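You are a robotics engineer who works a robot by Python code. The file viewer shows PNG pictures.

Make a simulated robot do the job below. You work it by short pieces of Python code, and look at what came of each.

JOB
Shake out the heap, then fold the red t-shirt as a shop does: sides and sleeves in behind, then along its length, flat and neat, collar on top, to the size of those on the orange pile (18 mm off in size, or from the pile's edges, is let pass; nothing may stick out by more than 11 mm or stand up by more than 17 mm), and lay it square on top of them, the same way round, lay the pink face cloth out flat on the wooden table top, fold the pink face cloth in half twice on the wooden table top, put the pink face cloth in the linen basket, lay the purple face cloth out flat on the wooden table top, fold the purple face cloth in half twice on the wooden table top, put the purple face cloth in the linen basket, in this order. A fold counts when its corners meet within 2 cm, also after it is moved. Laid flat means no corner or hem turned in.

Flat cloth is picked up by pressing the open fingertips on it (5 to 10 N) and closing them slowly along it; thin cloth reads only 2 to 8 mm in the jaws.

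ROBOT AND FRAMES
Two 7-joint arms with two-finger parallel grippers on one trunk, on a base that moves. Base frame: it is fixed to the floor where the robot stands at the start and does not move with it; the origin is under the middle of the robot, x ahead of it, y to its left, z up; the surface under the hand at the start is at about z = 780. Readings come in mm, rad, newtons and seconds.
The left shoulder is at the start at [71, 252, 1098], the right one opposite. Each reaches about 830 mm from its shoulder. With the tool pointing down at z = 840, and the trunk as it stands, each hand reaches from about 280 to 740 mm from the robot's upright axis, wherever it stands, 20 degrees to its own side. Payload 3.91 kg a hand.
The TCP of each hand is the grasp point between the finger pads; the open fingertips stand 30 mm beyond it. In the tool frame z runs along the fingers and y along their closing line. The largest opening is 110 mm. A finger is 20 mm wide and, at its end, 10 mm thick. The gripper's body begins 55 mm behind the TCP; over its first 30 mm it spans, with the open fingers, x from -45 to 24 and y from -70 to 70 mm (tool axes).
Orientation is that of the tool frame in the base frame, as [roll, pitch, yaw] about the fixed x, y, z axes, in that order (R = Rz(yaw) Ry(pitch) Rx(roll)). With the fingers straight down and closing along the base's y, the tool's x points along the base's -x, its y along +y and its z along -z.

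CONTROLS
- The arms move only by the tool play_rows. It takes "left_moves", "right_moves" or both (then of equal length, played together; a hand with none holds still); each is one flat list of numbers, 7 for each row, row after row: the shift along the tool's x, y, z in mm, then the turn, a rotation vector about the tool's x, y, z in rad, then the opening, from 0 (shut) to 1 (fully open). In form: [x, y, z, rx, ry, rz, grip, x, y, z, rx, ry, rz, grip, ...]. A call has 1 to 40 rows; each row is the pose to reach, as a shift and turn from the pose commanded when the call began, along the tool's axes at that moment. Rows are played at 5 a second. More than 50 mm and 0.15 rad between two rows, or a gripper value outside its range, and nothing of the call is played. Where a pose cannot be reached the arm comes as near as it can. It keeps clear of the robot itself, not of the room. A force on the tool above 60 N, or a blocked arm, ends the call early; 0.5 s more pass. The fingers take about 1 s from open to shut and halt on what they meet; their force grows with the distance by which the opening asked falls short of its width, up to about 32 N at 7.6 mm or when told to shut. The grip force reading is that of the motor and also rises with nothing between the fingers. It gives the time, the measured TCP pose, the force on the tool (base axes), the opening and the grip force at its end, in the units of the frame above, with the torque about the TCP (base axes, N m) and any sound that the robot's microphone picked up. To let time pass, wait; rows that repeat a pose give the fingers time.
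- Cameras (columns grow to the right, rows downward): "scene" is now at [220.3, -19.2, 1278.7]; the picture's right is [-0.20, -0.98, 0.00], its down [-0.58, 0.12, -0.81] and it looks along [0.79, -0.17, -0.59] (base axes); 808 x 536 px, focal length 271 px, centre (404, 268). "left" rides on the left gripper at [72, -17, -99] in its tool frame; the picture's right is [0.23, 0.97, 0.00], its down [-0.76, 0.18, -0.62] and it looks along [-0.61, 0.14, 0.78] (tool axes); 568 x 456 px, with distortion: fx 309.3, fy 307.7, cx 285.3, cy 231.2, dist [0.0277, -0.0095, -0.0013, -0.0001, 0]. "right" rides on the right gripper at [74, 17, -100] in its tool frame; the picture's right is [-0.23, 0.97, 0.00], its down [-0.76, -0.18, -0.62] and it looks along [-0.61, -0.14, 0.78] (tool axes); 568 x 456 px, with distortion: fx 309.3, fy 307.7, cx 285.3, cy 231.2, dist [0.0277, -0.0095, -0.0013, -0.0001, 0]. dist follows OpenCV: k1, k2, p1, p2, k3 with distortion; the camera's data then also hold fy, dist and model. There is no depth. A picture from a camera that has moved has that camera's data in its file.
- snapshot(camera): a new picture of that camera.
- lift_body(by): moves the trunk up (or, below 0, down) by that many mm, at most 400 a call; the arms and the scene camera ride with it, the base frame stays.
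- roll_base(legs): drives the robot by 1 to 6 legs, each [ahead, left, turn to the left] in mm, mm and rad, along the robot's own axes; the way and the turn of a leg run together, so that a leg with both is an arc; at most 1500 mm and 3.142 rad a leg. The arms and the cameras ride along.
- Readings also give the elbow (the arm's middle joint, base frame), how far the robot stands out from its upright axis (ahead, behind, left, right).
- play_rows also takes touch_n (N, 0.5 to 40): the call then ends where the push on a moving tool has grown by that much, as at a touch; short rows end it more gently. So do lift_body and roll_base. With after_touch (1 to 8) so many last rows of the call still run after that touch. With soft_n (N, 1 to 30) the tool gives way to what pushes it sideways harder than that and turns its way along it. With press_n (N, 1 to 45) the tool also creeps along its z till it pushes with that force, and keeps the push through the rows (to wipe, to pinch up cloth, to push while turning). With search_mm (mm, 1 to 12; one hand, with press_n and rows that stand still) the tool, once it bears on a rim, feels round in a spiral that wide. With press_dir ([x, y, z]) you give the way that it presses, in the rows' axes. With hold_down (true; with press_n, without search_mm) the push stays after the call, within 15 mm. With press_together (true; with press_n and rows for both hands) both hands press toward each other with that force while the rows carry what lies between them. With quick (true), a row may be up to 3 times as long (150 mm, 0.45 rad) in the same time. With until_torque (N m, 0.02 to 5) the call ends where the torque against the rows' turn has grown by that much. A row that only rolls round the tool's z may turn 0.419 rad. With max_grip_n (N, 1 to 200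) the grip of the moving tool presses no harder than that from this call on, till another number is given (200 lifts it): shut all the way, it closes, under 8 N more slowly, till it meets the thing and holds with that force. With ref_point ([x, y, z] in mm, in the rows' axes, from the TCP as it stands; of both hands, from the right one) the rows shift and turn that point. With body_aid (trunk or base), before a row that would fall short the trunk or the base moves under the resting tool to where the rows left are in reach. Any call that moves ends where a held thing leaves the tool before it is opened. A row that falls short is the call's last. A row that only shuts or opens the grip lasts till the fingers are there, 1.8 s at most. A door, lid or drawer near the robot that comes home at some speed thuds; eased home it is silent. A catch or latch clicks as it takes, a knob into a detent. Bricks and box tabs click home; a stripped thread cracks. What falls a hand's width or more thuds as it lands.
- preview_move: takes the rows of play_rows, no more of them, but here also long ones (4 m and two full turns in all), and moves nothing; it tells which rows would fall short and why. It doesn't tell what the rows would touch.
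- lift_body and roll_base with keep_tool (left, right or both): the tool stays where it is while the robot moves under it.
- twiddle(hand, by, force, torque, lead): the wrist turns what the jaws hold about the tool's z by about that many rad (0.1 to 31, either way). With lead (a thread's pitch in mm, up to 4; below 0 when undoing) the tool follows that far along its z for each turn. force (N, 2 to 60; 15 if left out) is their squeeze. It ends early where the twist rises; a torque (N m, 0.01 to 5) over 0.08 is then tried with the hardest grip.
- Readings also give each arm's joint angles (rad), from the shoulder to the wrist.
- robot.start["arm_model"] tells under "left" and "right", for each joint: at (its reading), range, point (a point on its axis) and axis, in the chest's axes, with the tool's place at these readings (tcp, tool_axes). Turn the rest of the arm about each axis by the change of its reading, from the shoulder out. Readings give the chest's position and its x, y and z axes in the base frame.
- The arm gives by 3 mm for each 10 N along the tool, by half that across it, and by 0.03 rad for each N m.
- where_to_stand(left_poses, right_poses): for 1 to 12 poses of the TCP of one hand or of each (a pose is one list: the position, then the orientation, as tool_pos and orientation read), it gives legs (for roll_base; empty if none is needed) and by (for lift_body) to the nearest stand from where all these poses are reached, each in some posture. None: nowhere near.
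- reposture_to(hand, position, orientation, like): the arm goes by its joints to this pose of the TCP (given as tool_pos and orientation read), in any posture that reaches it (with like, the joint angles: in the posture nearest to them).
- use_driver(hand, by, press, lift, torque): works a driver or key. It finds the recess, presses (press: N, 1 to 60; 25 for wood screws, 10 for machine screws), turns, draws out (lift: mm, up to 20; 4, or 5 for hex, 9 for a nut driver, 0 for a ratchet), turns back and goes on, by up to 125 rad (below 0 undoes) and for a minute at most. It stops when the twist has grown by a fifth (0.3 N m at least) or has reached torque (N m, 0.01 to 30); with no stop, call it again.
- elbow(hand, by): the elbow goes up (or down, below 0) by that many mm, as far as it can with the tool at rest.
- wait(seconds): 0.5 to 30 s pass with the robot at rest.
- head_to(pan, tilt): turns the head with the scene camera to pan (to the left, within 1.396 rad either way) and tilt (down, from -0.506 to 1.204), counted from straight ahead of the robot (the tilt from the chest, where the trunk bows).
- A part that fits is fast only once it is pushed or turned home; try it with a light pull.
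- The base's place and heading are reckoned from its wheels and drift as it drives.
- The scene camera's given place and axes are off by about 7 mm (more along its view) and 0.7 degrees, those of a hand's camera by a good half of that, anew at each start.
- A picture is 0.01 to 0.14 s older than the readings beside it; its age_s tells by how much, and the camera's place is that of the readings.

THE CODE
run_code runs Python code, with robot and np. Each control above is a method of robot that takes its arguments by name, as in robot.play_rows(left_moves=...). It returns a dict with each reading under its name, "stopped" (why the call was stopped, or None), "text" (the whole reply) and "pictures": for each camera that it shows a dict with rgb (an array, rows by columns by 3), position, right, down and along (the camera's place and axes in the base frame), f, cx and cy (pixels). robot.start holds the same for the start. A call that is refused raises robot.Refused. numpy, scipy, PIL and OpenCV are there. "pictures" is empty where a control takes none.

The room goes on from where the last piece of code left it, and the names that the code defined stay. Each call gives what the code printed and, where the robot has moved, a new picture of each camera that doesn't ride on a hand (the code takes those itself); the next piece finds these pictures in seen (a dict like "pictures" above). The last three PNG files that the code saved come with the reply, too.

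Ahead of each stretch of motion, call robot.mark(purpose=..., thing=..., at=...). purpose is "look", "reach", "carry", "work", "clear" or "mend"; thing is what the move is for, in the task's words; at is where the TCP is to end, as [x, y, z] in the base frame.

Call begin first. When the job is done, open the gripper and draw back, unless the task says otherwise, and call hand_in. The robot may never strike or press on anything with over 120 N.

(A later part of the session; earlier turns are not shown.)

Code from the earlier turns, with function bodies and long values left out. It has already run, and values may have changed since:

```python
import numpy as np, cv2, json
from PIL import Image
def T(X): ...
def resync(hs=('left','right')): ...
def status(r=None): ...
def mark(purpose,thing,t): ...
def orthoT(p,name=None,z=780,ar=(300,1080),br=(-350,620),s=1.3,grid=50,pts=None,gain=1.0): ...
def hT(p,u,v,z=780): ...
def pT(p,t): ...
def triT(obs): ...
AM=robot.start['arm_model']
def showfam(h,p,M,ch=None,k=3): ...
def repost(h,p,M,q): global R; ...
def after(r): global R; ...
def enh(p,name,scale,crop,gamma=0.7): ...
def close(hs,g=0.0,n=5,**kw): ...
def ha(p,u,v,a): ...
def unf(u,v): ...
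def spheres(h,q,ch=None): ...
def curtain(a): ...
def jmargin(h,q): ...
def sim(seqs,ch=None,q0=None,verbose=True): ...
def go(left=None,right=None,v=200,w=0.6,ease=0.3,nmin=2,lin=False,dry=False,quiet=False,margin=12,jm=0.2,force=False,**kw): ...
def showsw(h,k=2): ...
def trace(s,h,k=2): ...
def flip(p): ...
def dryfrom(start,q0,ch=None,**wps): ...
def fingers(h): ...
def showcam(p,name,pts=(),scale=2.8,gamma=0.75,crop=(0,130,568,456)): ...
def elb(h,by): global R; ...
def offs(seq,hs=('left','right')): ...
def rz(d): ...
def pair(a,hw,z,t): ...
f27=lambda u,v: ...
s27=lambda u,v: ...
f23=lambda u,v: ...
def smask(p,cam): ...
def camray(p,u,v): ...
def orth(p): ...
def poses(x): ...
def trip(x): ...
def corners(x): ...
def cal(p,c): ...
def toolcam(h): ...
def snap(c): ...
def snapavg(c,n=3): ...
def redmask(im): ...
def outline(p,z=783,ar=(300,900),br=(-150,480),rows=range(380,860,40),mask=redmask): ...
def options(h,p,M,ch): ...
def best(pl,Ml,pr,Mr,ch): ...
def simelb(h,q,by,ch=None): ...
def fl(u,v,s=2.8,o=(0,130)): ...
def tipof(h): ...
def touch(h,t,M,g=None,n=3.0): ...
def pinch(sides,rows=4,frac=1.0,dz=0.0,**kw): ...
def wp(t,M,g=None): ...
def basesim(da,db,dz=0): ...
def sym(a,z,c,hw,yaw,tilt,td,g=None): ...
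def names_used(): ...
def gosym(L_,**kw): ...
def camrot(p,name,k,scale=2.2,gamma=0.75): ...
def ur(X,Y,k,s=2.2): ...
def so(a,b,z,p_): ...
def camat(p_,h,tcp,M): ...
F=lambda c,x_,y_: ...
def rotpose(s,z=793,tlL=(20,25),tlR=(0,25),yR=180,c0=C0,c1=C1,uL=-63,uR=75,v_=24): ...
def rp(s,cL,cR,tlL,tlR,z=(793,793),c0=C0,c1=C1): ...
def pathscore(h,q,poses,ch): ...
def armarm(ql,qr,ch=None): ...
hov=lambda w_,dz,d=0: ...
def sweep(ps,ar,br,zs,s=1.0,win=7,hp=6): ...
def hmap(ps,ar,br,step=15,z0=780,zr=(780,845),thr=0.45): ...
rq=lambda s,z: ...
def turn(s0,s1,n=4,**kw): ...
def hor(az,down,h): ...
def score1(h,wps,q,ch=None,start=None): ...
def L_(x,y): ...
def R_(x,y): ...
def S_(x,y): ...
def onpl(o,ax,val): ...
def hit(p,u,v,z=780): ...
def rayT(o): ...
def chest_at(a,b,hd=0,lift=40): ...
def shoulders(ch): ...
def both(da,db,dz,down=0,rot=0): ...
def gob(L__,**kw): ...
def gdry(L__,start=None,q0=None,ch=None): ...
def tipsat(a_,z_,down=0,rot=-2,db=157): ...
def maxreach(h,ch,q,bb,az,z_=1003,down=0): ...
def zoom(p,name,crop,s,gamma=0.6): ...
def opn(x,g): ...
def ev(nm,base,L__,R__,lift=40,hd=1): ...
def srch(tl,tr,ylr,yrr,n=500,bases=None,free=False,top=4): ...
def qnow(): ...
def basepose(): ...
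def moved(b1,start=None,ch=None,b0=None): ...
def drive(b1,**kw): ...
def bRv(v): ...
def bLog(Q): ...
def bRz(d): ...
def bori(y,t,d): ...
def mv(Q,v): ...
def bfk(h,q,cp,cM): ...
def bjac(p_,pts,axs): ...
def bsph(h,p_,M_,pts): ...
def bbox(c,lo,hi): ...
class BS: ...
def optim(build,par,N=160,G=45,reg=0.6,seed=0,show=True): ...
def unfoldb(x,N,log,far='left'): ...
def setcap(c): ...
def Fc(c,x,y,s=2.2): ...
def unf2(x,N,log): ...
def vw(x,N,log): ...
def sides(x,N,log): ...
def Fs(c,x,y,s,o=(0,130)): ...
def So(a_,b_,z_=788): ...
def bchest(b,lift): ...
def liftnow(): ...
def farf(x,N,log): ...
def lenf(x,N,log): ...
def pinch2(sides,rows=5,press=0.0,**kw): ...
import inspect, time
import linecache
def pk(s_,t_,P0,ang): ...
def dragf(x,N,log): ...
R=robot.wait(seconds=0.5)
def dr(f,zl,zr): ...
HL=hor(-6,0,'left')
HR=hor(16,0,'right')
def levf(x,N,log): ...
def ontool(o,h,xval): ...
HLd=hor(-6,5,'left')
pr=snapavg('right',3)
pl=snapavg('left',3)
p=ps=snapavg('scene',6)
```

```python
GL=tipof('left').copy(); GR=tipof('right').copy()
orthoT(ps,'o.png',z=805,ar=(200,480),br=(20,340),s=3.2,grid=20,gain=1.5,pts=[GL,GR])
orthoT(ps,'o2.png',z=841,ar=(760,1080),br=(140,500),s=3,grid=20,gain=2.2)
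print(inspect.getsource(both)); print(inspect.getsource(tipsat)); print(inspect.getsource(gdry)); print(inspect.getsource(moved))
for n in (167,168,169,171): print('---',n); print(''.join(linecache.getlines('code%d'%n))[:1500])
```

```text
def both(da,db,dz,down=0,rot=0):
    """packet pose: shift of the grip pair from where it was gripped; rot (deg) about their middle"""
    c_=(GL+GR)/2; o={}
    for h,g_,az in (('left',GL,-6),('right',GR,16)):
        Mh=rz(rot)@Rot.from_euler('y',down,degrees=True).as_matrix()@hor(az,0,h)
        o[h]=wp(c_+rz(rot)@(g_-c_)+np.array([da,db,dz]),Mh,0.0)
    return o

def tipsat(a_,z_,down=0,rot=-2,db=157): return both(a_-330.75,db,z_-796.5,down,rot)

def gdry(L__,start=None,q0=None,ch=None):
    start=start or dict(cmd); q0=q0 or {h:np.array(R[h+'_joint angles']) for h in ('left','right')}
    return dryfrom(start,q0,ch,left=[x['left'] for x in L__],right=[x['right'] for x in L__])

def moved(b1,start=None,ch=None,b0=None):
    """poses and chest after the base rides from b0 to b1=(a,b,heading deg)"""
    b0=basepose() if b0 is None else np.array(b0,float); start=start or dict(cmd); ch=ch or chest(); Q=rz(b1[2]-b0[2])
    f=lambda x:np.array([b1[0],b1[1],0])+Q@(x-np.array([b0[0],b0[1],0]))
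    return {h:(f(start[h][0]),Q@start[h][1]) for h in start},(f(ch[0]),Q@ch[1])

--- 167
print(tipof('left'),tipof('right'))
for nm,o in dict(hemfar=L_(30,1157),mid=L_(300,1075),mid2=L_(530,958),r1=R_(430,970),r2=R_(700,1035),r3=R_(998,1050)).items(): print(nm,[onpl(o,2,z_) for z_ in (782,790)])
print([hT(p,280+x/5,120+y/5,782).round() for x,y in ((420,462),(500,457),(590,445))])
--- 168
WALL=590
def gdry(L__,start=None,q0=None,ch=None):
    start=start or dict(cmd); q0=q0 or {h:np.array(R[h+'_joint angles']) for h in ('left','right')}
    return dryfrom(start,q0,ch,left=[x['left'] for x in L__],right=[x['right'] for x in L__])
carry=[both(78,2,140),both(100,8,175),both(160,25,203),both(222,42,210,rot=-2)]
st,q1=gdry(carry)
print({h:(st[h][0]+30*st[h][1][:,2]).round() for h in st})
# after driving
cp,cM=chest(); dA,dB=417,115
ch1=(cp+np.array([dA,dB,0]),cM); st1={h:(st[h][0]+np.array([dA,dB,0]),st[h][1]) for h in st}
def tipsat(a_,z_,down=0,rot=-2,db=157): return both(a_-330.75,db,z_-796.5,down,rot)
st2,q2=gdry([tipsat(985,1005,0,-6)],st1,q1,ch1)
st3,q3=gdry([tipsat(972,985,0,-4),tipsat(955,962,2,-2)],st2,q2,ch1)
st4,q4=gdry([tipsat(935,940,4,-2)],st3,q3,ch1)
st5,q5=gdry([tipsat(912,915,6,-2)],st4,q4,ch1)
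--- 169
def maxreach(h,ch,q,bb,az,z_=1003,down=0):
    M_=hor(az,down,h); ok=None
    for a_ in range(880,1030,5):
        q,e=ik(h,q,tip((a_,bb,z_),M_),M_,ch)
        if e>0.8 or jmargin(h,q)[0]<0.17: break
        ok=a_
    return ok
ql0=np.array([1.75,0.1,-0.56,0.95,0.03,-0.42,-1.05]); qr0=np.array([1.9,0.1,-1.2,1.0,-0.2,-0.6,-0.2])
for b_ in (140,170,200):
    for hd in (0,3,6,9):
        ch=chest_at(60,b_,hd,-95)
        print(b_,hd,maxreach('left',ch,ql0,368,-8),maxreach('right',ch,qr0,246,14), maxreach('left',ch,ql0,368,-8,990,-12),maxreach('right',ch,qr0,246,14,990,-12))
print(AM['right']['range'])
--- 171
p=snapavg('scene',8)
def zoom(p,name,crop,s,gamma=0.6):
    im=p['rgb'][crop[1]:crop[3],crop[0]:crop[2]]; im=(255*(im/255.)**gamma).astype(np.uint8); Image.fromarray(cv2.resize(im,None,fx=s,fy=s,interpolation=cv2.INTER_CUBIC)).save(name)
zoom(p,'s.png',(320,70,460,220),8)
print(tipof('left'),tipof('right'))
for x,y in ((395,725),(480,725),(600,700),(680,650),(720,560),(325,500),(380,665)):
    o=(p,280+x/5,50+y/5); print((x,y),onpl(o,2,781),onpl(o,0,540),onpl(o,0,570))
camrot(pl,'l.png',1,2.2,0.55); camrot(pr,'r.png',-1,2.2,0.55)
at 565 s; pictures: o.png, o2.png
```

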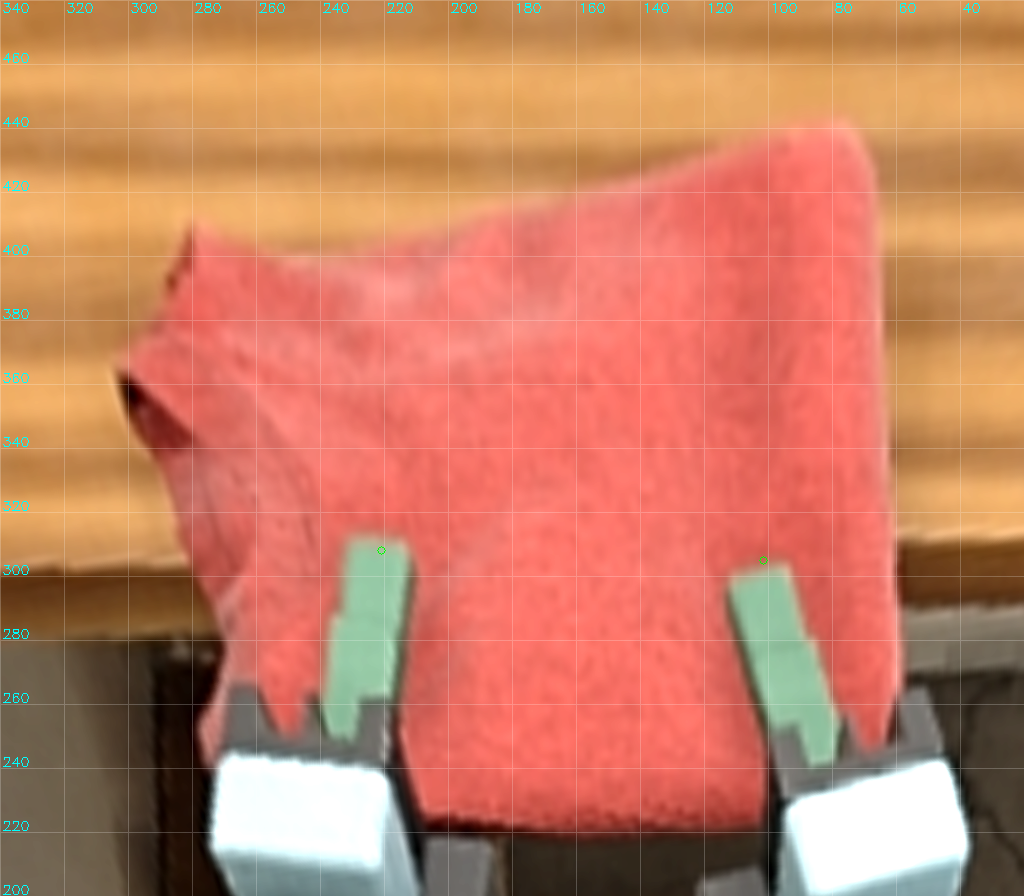

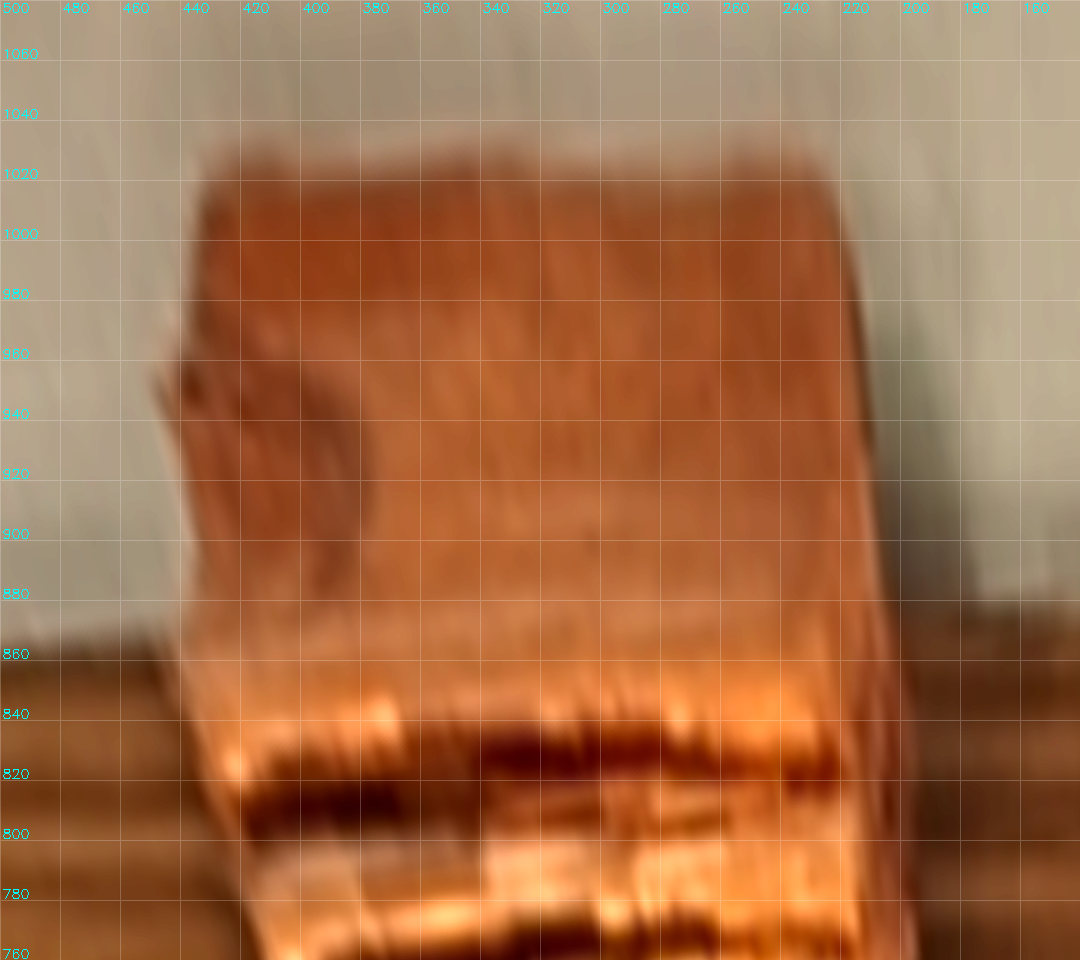

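```python
mark('carry','red t-shirt',(355,160,925))
carry=[both(5,0,30),both(25,0,68),both(52,0,100),both(72,0,130)]
gob(carry,v=90,margin=-30)
pl=snapavg('left',3); pr=snapavg('right',3); camrot(pl,'l.png',1,2.2,0.6); camrot(pr,'r.png',-1,2.2,0.6)
p=ps=snapavg('scene',6); zoom(p,'s.png',(310,130,500,290),6,0.7); print(tipof('left'),tipof('right'))
```

```text
sim left ikerr 0.1 jm 0.5 j2 {} q [ 1.27  0.1  -0.65  1.78 -0.3  -0.85 -0.9 ] elb [-48. 404. 762.]
  sim right ikerr 0.2 jm 0.59 j4 {} q [ 1.21  0.23 -0.63  1.94 -0.34 -0.96 -0.84] elb [  19. -172.  753.]
  arm-arm 82
left joints allow a turn about the tool's z of: [4.014, -1.222]|right joints allow a turn about the tool's z of: [1.396, -3.84]|stops so far: 6
t 567.0 stopped None
  left [350.4 224.7 921.8] z [ 0.99 -0.1  -0.  ] y [ 0. -0.  1.] w 12.5 gf 19.1 F [ 0.7 -2.7 -1.7] elb [-48. 403. 761.] q [ 1.27  0.1  -0.65  1.78 -0.3  -0.85 -0.91]
  right [348.1  93.4 922.3] z [0.96 0.27 0.  ] y [ 0.01 -0.   -1.  ] w 8.8 gf 16.2 F [ 0.4  0.6 -1.5] elb [  19. -172.  754.] q [ 1.21  0.24 -0.63  1.94 -0.35 -0.96 -0.84]
[380. 221. 922.] [377.  101.5 922. ]
at 568 s; pictures: scene, l.png, r.png, s.png
```

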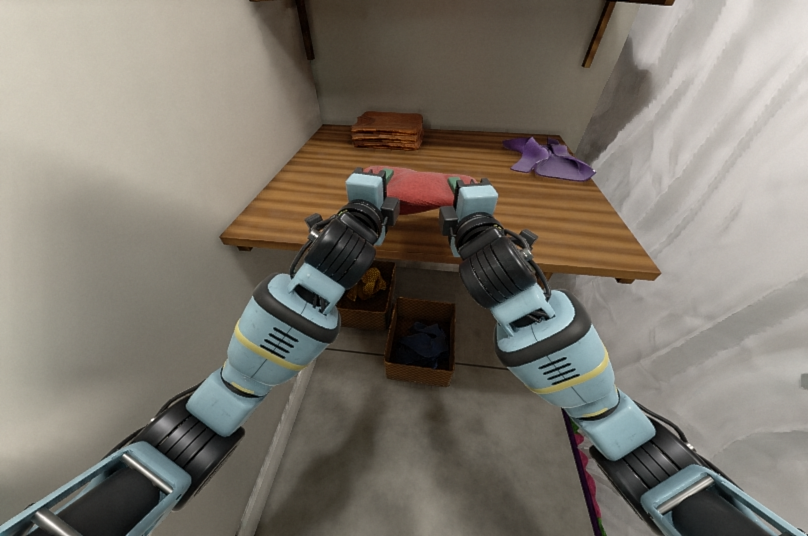

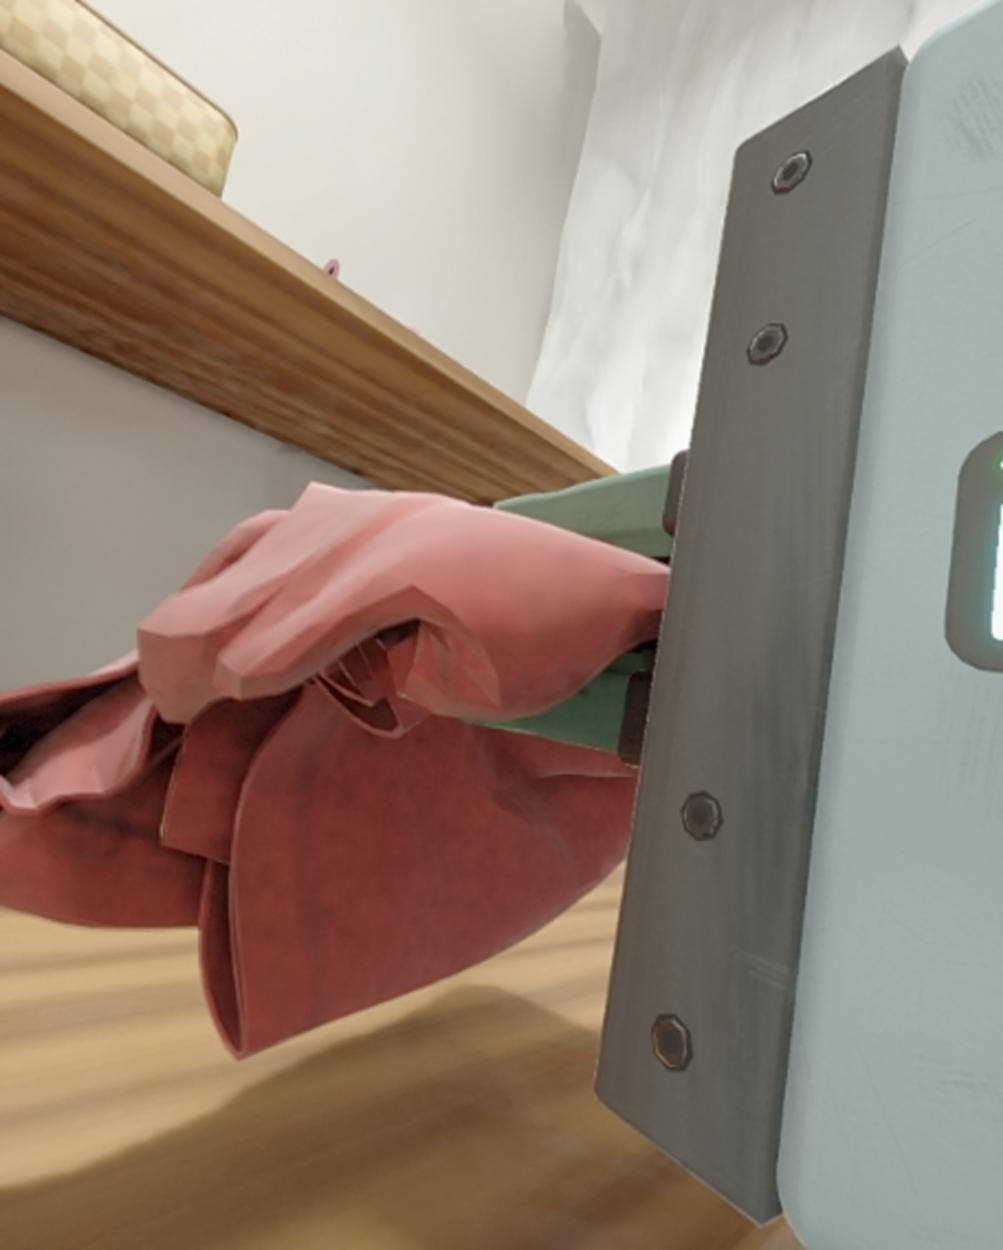

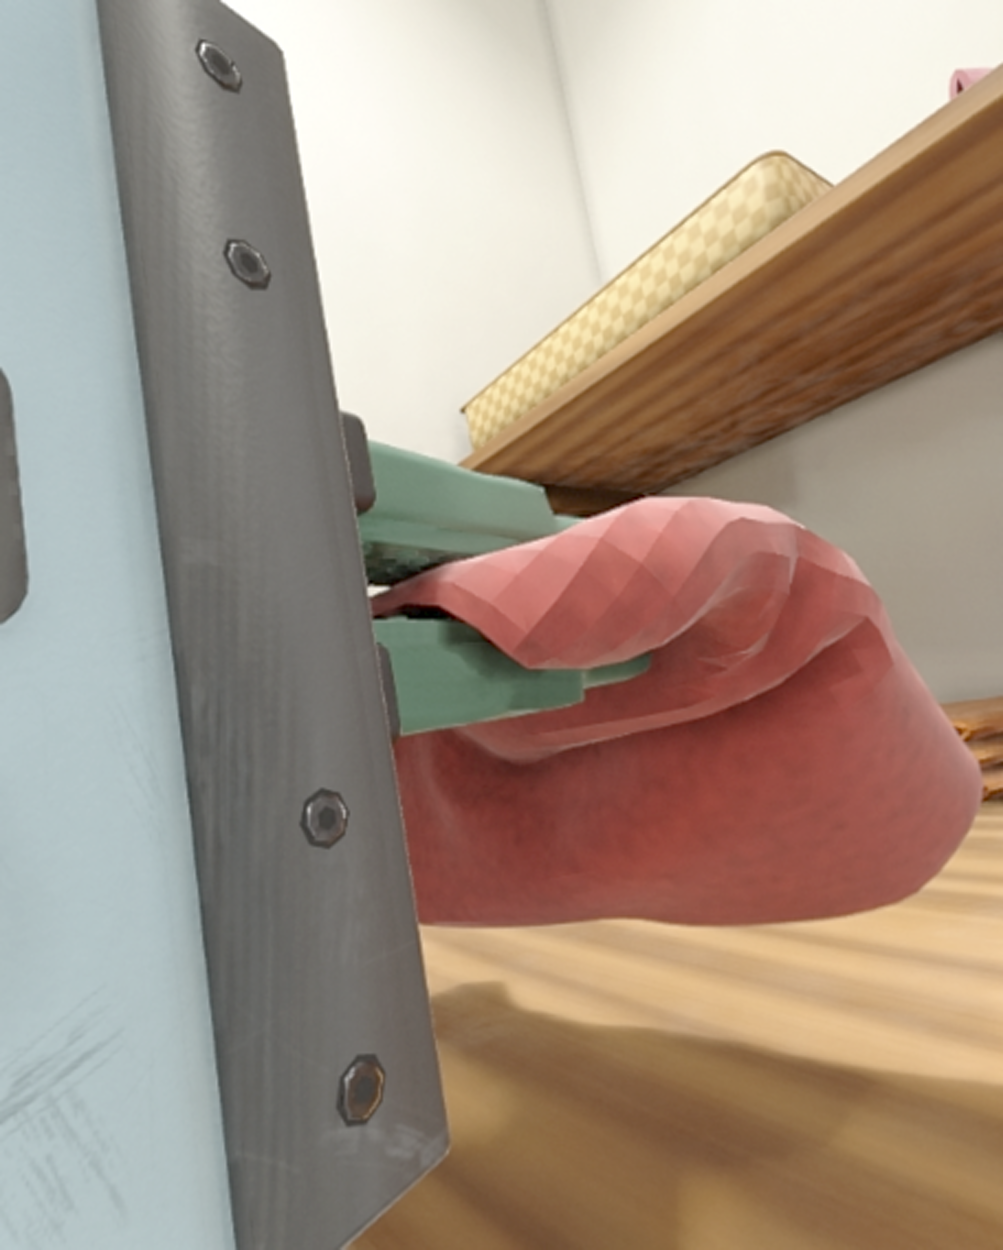

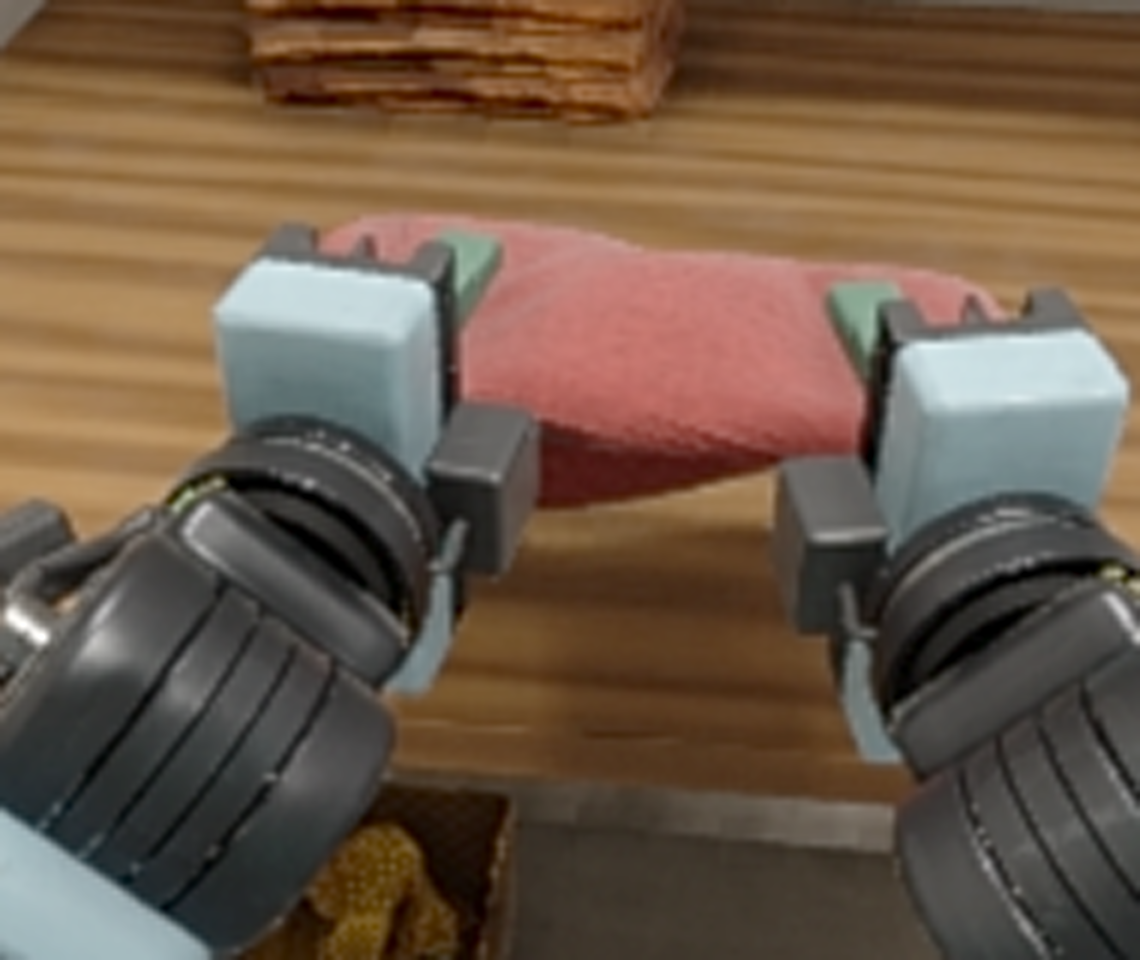

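```python
print('tips',tipof('left'),tipof('right'),'cams',T(pl['position']),T(pr['position']),T(ps['position']))
print('hem far corner',[onpl(L_(240,1057),1,b_).tolist() for b_ in (240,250,260,270)])
print('flap corner',[onpl(L_(163,843),1,b_).tolist() for b_ in (250,260,270)])
print('top far edge',[onpl(L_(100,925),1,b_).tolist() for b_ in (230,250,270)],[onpl(L_(5,905),1,b_).tolist() for b_ in (270,285)])
print('near collar tip',[onpl(L_(175,722),1,b_).tolist() for b_ in (280,290)],'near shoulder',[onpl(L_(490,722),1,b_).tolist() for b_ in (260,270)],'hem near',[onpl(L_(390,737),1,b_).tolist() for b_ in (250,260)])
print('fold far corner',[onpl(R_(965,840),1,b_).tolist() for b_ in (62,70,80)],[onpl(R_(900,902),1,b_).tolist() for b_ in (70,80,90)])
# hem half's far edge: left cam x scene
for x_,y_ in ((545,507),(650,492),(760,462)):
    o=(ps,310+(x_+.5)/6-.5,130+(y_+.5)/6-.5); best_=None
    for z_ in range(800,900):
        X=onpl(o,2,z_); 
        uv=np.array(pT(pl,X)); 
        curve=np.array([L_(*c)[1:] for c in [(240+(i/40)*(460-240),1057+(i/40)*(973-1057)) for i in range(41)]+[(460+(i/40)*(570-460),973+(i/40)*(908-973)) for i in range(41)]+[(570+(i/40)*(625-570),908+(i/40)*(860-908)) for i in range(41)]])
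        d=np.linalg.norm(curve-uv,axis=1).min()
        if best_ is None or d<best_[0]: best_=(round(d,1),X)
    print('far edge',best_)
```

```text
tips [380. 221. 922.] [377.  101.5 922. ] cams [252.32 312.93 902.54] [275.52  -2.36 903.11] [ -80.4   124.1  1164.46]
hem far corner [[382.3, 240.0, 828.7], [364.4, 250.0, 838.8], [346.6, 260.0, 848.9], [328.8, 270.0, 859.1]]
flap corner [[420.2, 250.0, 859.4], [393.6, 260.0, 866.2], [366.9, 270.0, 873.1]]
top far edge [[509.3, 230.0, 809.9], [447.4, 250.0, 832.3], [385.4, 270.0, 854.6]] [[453.3, 270.0, 836.6], [383.1, 285.0, 859.6]]
near collar tip [[346.2, 280.0, 893.8], [317.7, 290.0, 896.4]] near shoulder [[308.6, 260.0, 901.3], [298.0, 270.0, 901.5]] hem near [[341.0, 250.0, 895.7], [326.9, 260.0, 896.8]]
fold far corner [[426.2, 62.0, 866.3], [445.0, 70.0, 861.7], [468.4, 80.0, 856.0]] [[412.2, 70.0, 857.7], [431.1, 80.0, 851.4], [449.9, 90.0, 845.1]]
far edge (np.float64(0.4), array([344.5, 192.7, 866. ]))
far edge (np.float64(0.3), array([363.7, 161.3, 862. ]))
far edge (np.float64(3.4), array([378.9, 127.2, 867. ]))
at 568 s; pictures: none, as the robot has not moved
```

```python
print('hamper front',[hT(ps,x_,y_,0).round() for x_,y_ in ((387,378),(451,384))], R['stands out'])
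print(AM['left']['range'] if 'range' in AM['left'] else AM['left'].keys())
def pair(ca,cb,z,down,rot):
    r_a=np.radians(rot); da=1.5*np.cos(r_a)-59.75*np.sin(r_a); db=1.5*np.sin(r_a)+59.75*np.cos(r_a)
    return ((ca+da,cb+db,z),(-96+rot,90-down,-6+rot)),((ca-da,cb-db,z),(106+rot,90-down,16+rot))
def pilef(x,N,log):
    s=BS(N,log=log); o=np.zeros(N)
    s.move(*pair(x['a0'],x['b0'],x['z0'],o,x['r0']),n=4)
    s.swv(x['sl'],x['sr'],n=2)
    s.base((o+BA,x['bb'],x['hd']),n=5)
    s.move(*pair(x['ca'],303+x['db'],o+945,x['d1'],x['r1']),n=5)
    la=s.tipp('left')[:,0]; ra=s.tipp('right')[:,0]
    s.move(*pair(x['ca']-40,303+x['db']/2,o+893,x['d2'],x['r1']*0.55),n=4)
    s.base((BA-x['bk'],x['bb']+x['db2'],x['hd']+x['dh']),lift=x['lf'],keep=True,n=3)
    s.move(*pair(o+890,o+303,o+868,o+10,o),n=4)
    s.move(*pair(o+917,o+303,o+866,o+10,o),n=2)
    s.pen=0.8*(1020-la)+0.4*np.maximum(965-ra,0)-30
    if log: print('left',la,'right',ra)
    return s
BA=60
ppar=dict(a0=(520,440,600),b0=(160,120,230),z0=(1000,960,1040),r0=(0,-12,8),sl=(0,-0.8,1.0),sr=(0,-0.8,1.2),bb=(195,150,225),hd=(2,-6,8),ca=(970,940,1000),db=(0,-8,8),d1=(3,-8,8),r1=(-10,-25,0),d2=(7,3,12),bk=(50,0,90),db2=(0,-50,10),dh=(0,-3,8),lf=(-95,-95,20))
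xp=optim(pilef,ppar,N=200,G=60,reg=0.3)
```

```text
hamper front [array([372., 259.,   0.]), array([388., -13.,   0.])] [710.0, 320.0, 330.0, 380.0]
[[-1.15192, 2.96706], [-0.40143, 2.56563], [-2.56563, 2.56563], [0.03491, 2.51327], [-2.86234, 2.86234], [-2.00713, 2.00713], [-3.00197, 3.00197]]
score 12.4 min 27.3 {'a0': 514.0, 'b0': 161.0, 'z0': 1007.0, 'r0': -0.0, 'sl': 0.04, 'sr': 0.44, 'bb': 194.0, 'hd': 5.0, 'ca': 967.0, 'db': -4.0, 'd1': 4.0, 'r1': -0.0, 'd2': 12.0, 'bk': 22.0, 'db2': -1.0, 'dh': 0.0, 'lf': -54.0}
  move {'ljm': 40} Lelb [ 42. 366. 882.] Relb [ 103. -141.  855.] tips [ 516.  221. 1007.] [ 512.  101. 1007.]
  swivel {'ljm': 41} Lelb [ 43. 370. 885.] Relb [ 118. -180.  892.] tips [ 516.  221. 1007.] [ 512.  101. 1007.]
  base {'ljm': 43, 'lfurn': 27, 'rfurn': 35} Lelb [429. 449. 885.] Relb [ 472. -104.  892.] tips [ 892.  273. 1007.] [ 882.  154. 1007.]
  move {'ljm': 25, 'lfurn': 33, 'rjm': 30, 'rfurn': 39} Lelb [448. 441. 946.] Relb [482.  34. 950.] tips [968. 359. 945.] [966. 239. 945.]
  move {'lwall': 29, 'lfurn': 27, 'rjm': 39} Lelb [428. 484. 885.] Relb [478.  -8. 904.] tips [928. 361. 893.] [926. 241. 893.]
  base {'ljm': 32, 'lwall': 38, 'rjm': 26} Lelb [413. 447. 950.] Relb [448.  35. 961.] tips [928. 361. 893.] [926. 241. 893.]
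  move {'lwall': 34, 'lfurn': 26, 'rjm': 37} Lelb [383. 478. 883.] Relb [435.  -4. 904.] tips [892. 363. 868.] [888. 243. 868.]
  move {'lfurn': 42, 'rjm': 30} Lelb [402. 452. 920.] Relb [441.  31. 935.] tips [918. 363. 866.] [916. 243. 866.]
left [968.5] right [965.5]
at 568 s; pictures: none, as the robot has not moved
```

```python
src=''.join(linecache.getlines('code183')); i0=src.find('class BS'); i1=src.find('def liftnow')
BSsrc=src[i0:i1].replace("q[:,3]-0.2)","q[:,3]-s.j4)").replace("class BS:","class BS:\n    j4=0.2")
exec(BSsrc)
def pilef(x,N,log):
    s=BS(N,log=log); o=np.zeros(N); s.j4=-0.06
    s.move(*pair(x['a0'],x['b0'],x['z0'],o,x['r0']),n=4)
    s.swv(x['sl'],x['sr'],n=2)
    s.base((o+BA,x['bb'],x['hd']),n=5)
    s.move(*pair(x['ca'],303+x['db'],o+945,x['d1'],x['r1']),n=8)
    la=s.tipp('left')[:,0]; ra=s.tipp('right')[:,0]
    if log: print(s.q)
    s.move(*pair(x['ca']-38,303+x['db']/2,o+897,x['d2'],x['r1']*0.55),n=6)
    s.j4=0.05
    s.base((BA-x['bk'],x['bb']+x['db2'],x['hd']+x['dh']),lift=x['lf'],keep=True,n=3)
    s.move(*pair(o+897,o+303,o+868,o+10,o),n=4)
    s.move(*pair(o+917,o+303,o+866,o+10,o),n=2)
    dl=(la-ra)/120; sl=np.maximum.reduce([1019-(la+40*dl),1022-(la-23*dl+10),1026-(ra+32*dl+33),1030-(ra-28*dl+57)])
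    s.pen=1.2*sl-20
    if log: print('left',la,'right',ra,'slack',sl)
    return s
BA=66
xp=optim(pilef,ppar,N=200,G=70,reg=0.3)
```

```text
score 4.9 min 30.4 {'a0': 548.0, 'b0': 183.0, 'z0': 999.0, 'r0': -4.0, 'sl': -0.19, 'sr': 0.99, 'bb': 210.0, 'hd': 4.0, 'ca': 978.0, 'db': -6.0, 'd1': 4.0, 'r1': -5.0, 'd2': 12.0, 'bk': 11.0, 'db2': -4.0, 'dh': 1.0, 'lf': -24.0}
  move {} Lelb [ 55. 377. 919.] Relb [108. -99. 872.] tips [554. 242. 999.] [542. 124. 999.]
  swivel {'ljm': 38} Lelb [ 53. 365. 913.] Relb [ 137. -161.  955.] tips [554. 242. 999.] [542. 124. 999.]
  base {'ljm': 38} Lelb [450. 454. 913.] Relb [492. -77. 955.] tips [939. 293. 999.] [919. 175. 999.]
  move {'ljm': 26, 'lik': 35, 'rjm': 33} Lelb [462. 437. 982.] Relb [488.  43. 968.] tips [985. 356. 945.] [971. 238. 945.]
{'left': array([[ 2.05, -0.09, -0.95,  0.22,  0.74, -0.06, -1.39]]), 'right': array([[ 2.03, -0.08, -1.26,  0.48, -0.17, -0.42, -0.17]])}
  move {'ljm': 38, 'lik': -158, 'lwall': 28, 'lfurn': 33, 'rjm': 41} Lelb [442. 484. 890.] Relb [492. -10. 943.] tips [944. 360. 897.] [936. 240. 897.]
  base {'ljm': 18, 'lwall': 38, 'rjm': 42} Lelb [430. 437. 993.] Relb [466.  32. 988.] tips [944. 360. 897.] [936. 240. 897.]
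  move {'ljm': 38, 'lik': 44, 'lfurn': 33} Lelb [385. 465. 891.] Relb [459. -20. 949.] tips [898. 363. 868.] [896. 243. 868.]
  move {'ljm': 34} Lelb [402. 450. 919.] Relb [460.   6. 958.] tips [918. 363. 866.] [916. 243. 866.]
left [984.7] right [971.3] slack [29.87]
at 568 s; pictures: none, as the robot has not moved
```

```python
def pairw(ca,cb,z,down=0,rot=0,g=0.0):
    c_=(GL+GR)/2; return opn(both(ca-c_[0],cb-c_[1],z-c_[2],down,rot),g)
mark('carry','red t-shirt',(700,215,1000))
gob([pairw(450,170,972,0,-2),pairw(548,183,999,0,-4)],v=130)
elb('right',65); resync()
drive((-125,150,6.2))
pl=snapavg('left',4); pr=snapavg('right',4); camrot(pl,'l.png',1,2.2,0.6); camrot(pr,'r.png',-1,2.2,0.6)
p=ps=snapavg('scene',6); zoom(p,'s.png',(290,60,500,240),5,0.7); print(tipof('left'),tipof('right'))
```

```text
sim left ikerr 0.1 jm 0.38 j2 {} q [ 1.83 -0.02 -0.67  0.85  0.08 -0.4  -1.03] elb [ 55. 377. 919.]
  sim right ikerr 0.1 jm 0.45 j2 {} q [ 1.68  0.05 -0.58  1.19 -0.27 -0.72 -0.83] elb [108. -98. 871.]
  arm-arm 82
left joints allow a turn about the tool's z of: [4.189, -1.571]|right joints allow a turn about the tool's z of: [1.396, -3.84]|stops so far: 6
t 570.0 stopped None
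  left [524.5 247.8 998.9] z [ 0.99 -0.17  0.  ] y [-0.  0.  1.] w 12.5 gf 19.5 F [ 0.7 -2.3 -1.7] elb [ 55. 376. 918.] q [ 1.83 -0.03 -0.66  0.85  0.07 -0.4  -1.02]
  right [512.4 118.  999.8] z [0.98 0.21 0.  ] y [ 0.01 -0.   -1.  ] w 8.8 gf 16.8 F [ 0.7  0.4 -1.6] elb [108. -98. 871.] q [ 1.68  0.05 -0.58  1.19 -0.27 -0.71 -0.84]
elbow right [ 133. -154.  937.] [ 1.92  0.26 -1.12  1.19 -0.15 -0.79 -0.34] None
t 573.4 stopped None
  left [709.5 274.9 998.1] z [ 0.98 -0.21  0.  ] y [-0.  0.  1.] w 12.5 gf 19.5 F [ 0.6 -2.9 -1.6] elb [245. 419. 918.] q [ 1.83 -0.03 -0.66  0.85  0.06 -0.4  -1.02]
  right [ 693.   145.  1000.2] z [0.98 0.18 0.  ] y [ 0. -0. -1.] w 8.8 gf 16.6 F [ 0.5  0.5 -1.8] elb [ 305. -114.  937.] q [ 1.92  0.26 -1.12  1.19 -0.15 -0.78 -0.35]
base [-133.11  146.95] 0.11 [880.0, 320.0, 320.0, 390.0] chest [ -64.65  158.18 1022.3 ] [ 0.81  0.09 -0.58] [-270.0, 244.0]
pose [-133.1  146.9    6.3]
[738.85 268.72 998.15] [ 722.49  150.29 1000.31]
at 574 s; pictures: scene, l.png, r.png, s.png
```

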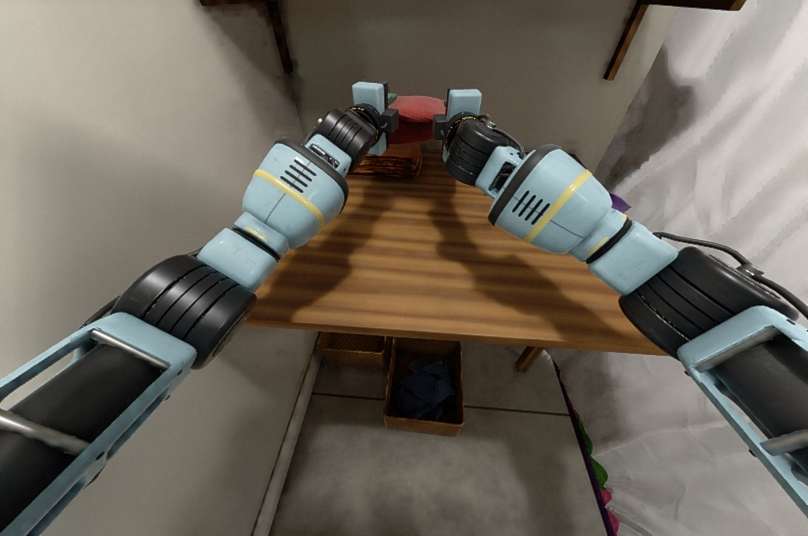

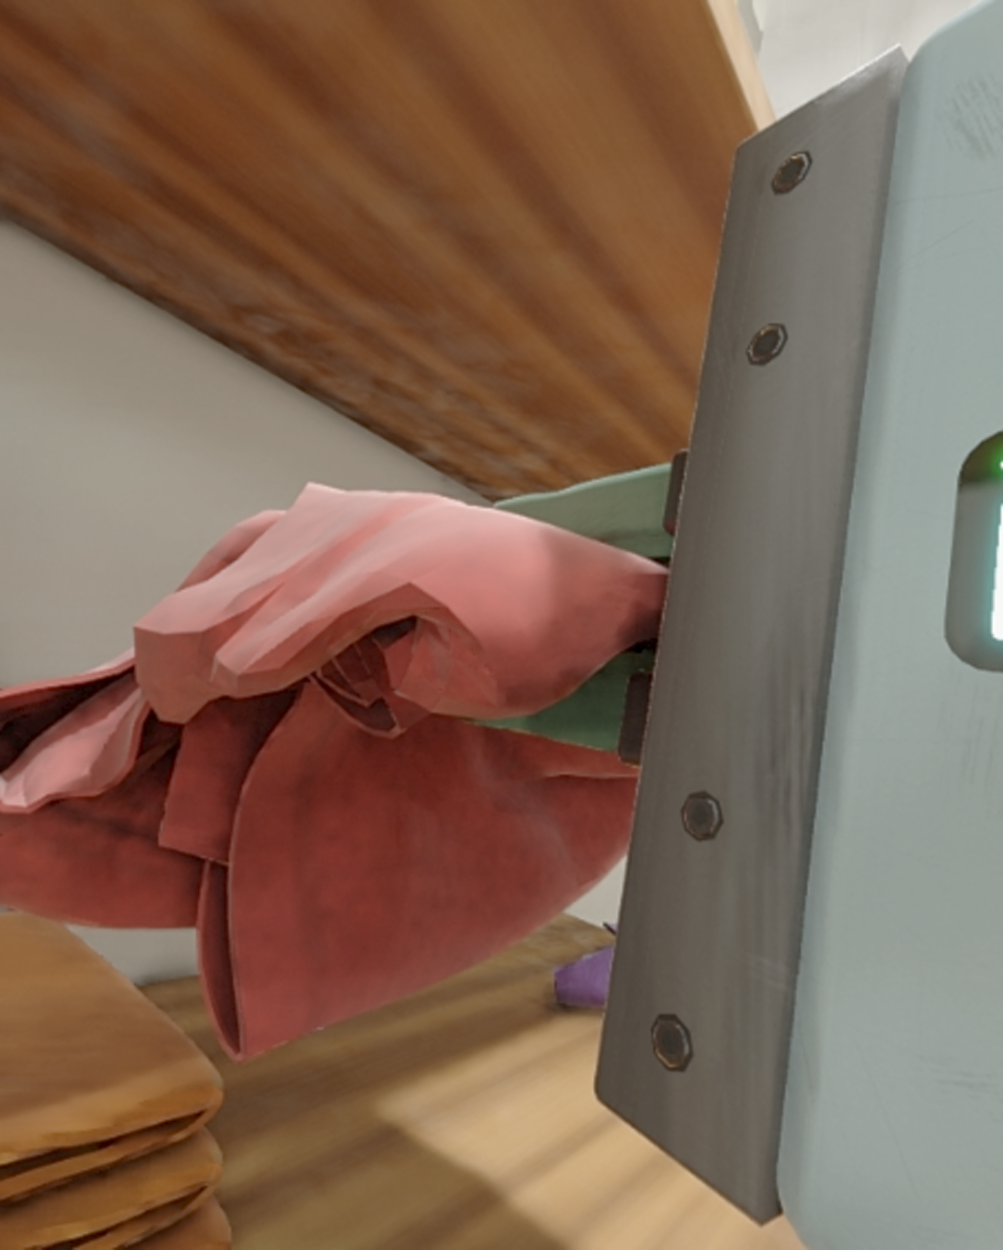

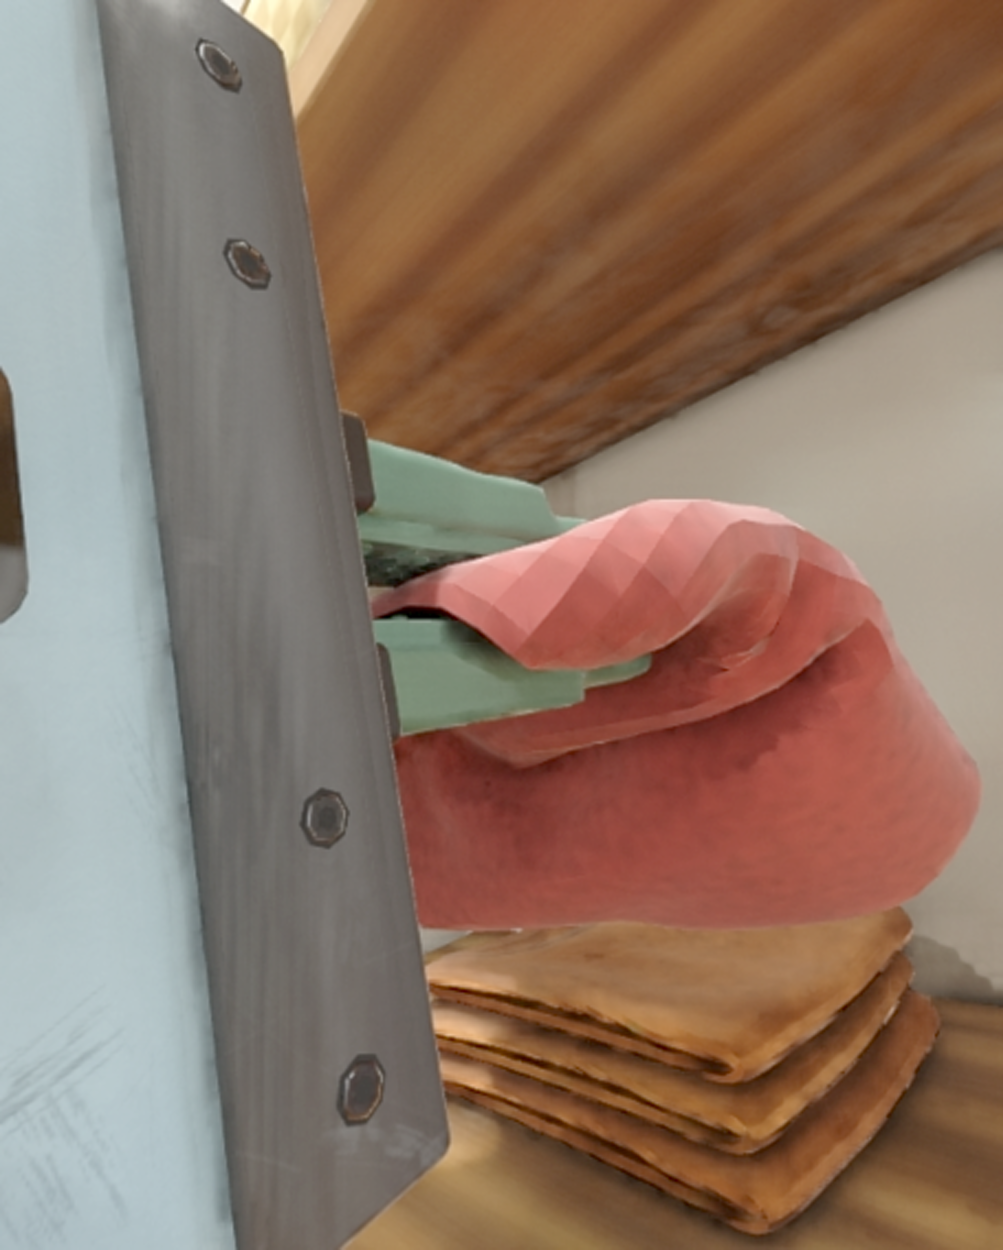

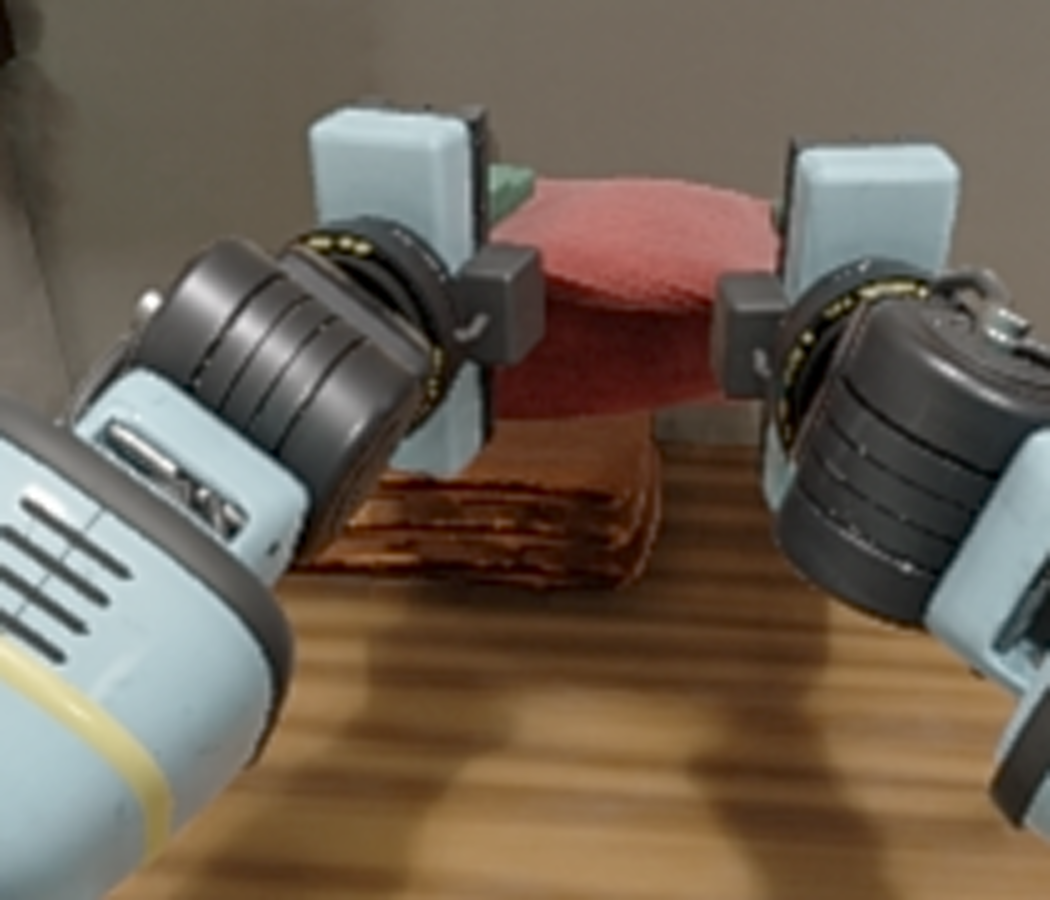

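```python
PLp,PRp=pl,pr
c1=triT([L_(208,1110),R_(733,1072)]); print('slot end top',c1); print('slot end 2',triT([L_(208,1188),R_(746,1141)]))
zs=c1[0][2]
print('near edge L',[onpl(L_(*q_),2,zs).tolist() for q_ in ((2,1172),(100,1143),(200,1113))])
print('near edge R',[onpl(R_(*q_),2,zs).tolist() for q_ in ((432,990),(520,1003),(600,1028),(720,1068))])
print('fold end R',[onpl(R_(*q_),2,zs+2).tolist() for q_ in ((770,1060),(850,990),(908,932),(900,910))])
print('fold end L',[onpl(L_(*q_),2,zs+6).tolist() for q_ in ((220,1085),(140,990),(62,926))])
print('collar R',onpl(R_(428,960),2,zs+4),onpl(R_(470,935),2,zs+4))
o1=orthoT(pl,None,z=zs+4,ar=(790,1080),br=(150,480),s=2.4,grid=20,gain=1.6); o2=orthoT(pr,None,z=zs+4,ar=(790,1080),br=(150,480),s=2.4,grid=20,gain=1.6)
Image.fromarray(np.hstack([o1,o2])).save('o.png')
hmap([pl,pr],(850,1000),(210,330),step=15,zr=(815,865),thr=0.3)
print('wall',[onpl(R_(*q_),2,780).tolist() for q_ in ((945,997),(1000,1004))],onpl(L_(150,983),2,780))
```

```text
slot end top (array([842. , 226.5, 836.2]), [3.9, 3.9])
slot end 2 (array([836.5, 223.8, 815.4]), [4.6, 4.6])
near edge L [[837.9, 286.0, 836.2], [836.5, 262.1, 836.2], [834.8, 232.7, 836.2]]
near edge R [[844.1, 425.3, 836.2], [855.2, 359.3, 836.2], [853.3, 301.2, 836.2], [849.7, 236.0, 836.2]]
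fold end R [[860.5, 220.3, 838.2], [931.4, 218.3, 838.2], [1010.5, 219.8, 838.2], [1043.9, 234.7, 838.2]]
fold end L [[836.4, 226.6, 842.2], [914.0, 221.4, 842.2], [994.5, 225.5, 842.2]]
collar R [867.5 461.9 840.2] [912.2 473.2 840.2]
       330  315  300  285  270  255  240  225  210
1000     .    .    .    .    .   79   79   58   83
 985     .    .    .    .    .    .    .   59   54
 970     .    .    .    .   83   83    .   59    .
 955     .    .    .    .    .   54    .   53    .
 940     .    .    .    .    .    .   80    .   48
 925     .    .    .    .    .    .   75   57   48
 910     .    .    .    .   46    .   58   57   48
 895     .    .    .    .   64    .    .   57   48
 880     .    .    .    .    .    .    .   58   47
 865     .    .    .    .    .    .    .   58   64
 850     .    .    .    .    .    .    .   58   58
wall [[1074.2, 234.7, 780.0], [1076.7, 208.1, 780.0]] [1054.5  143.2  780. ]
at 574 s; pictures: o.png
```

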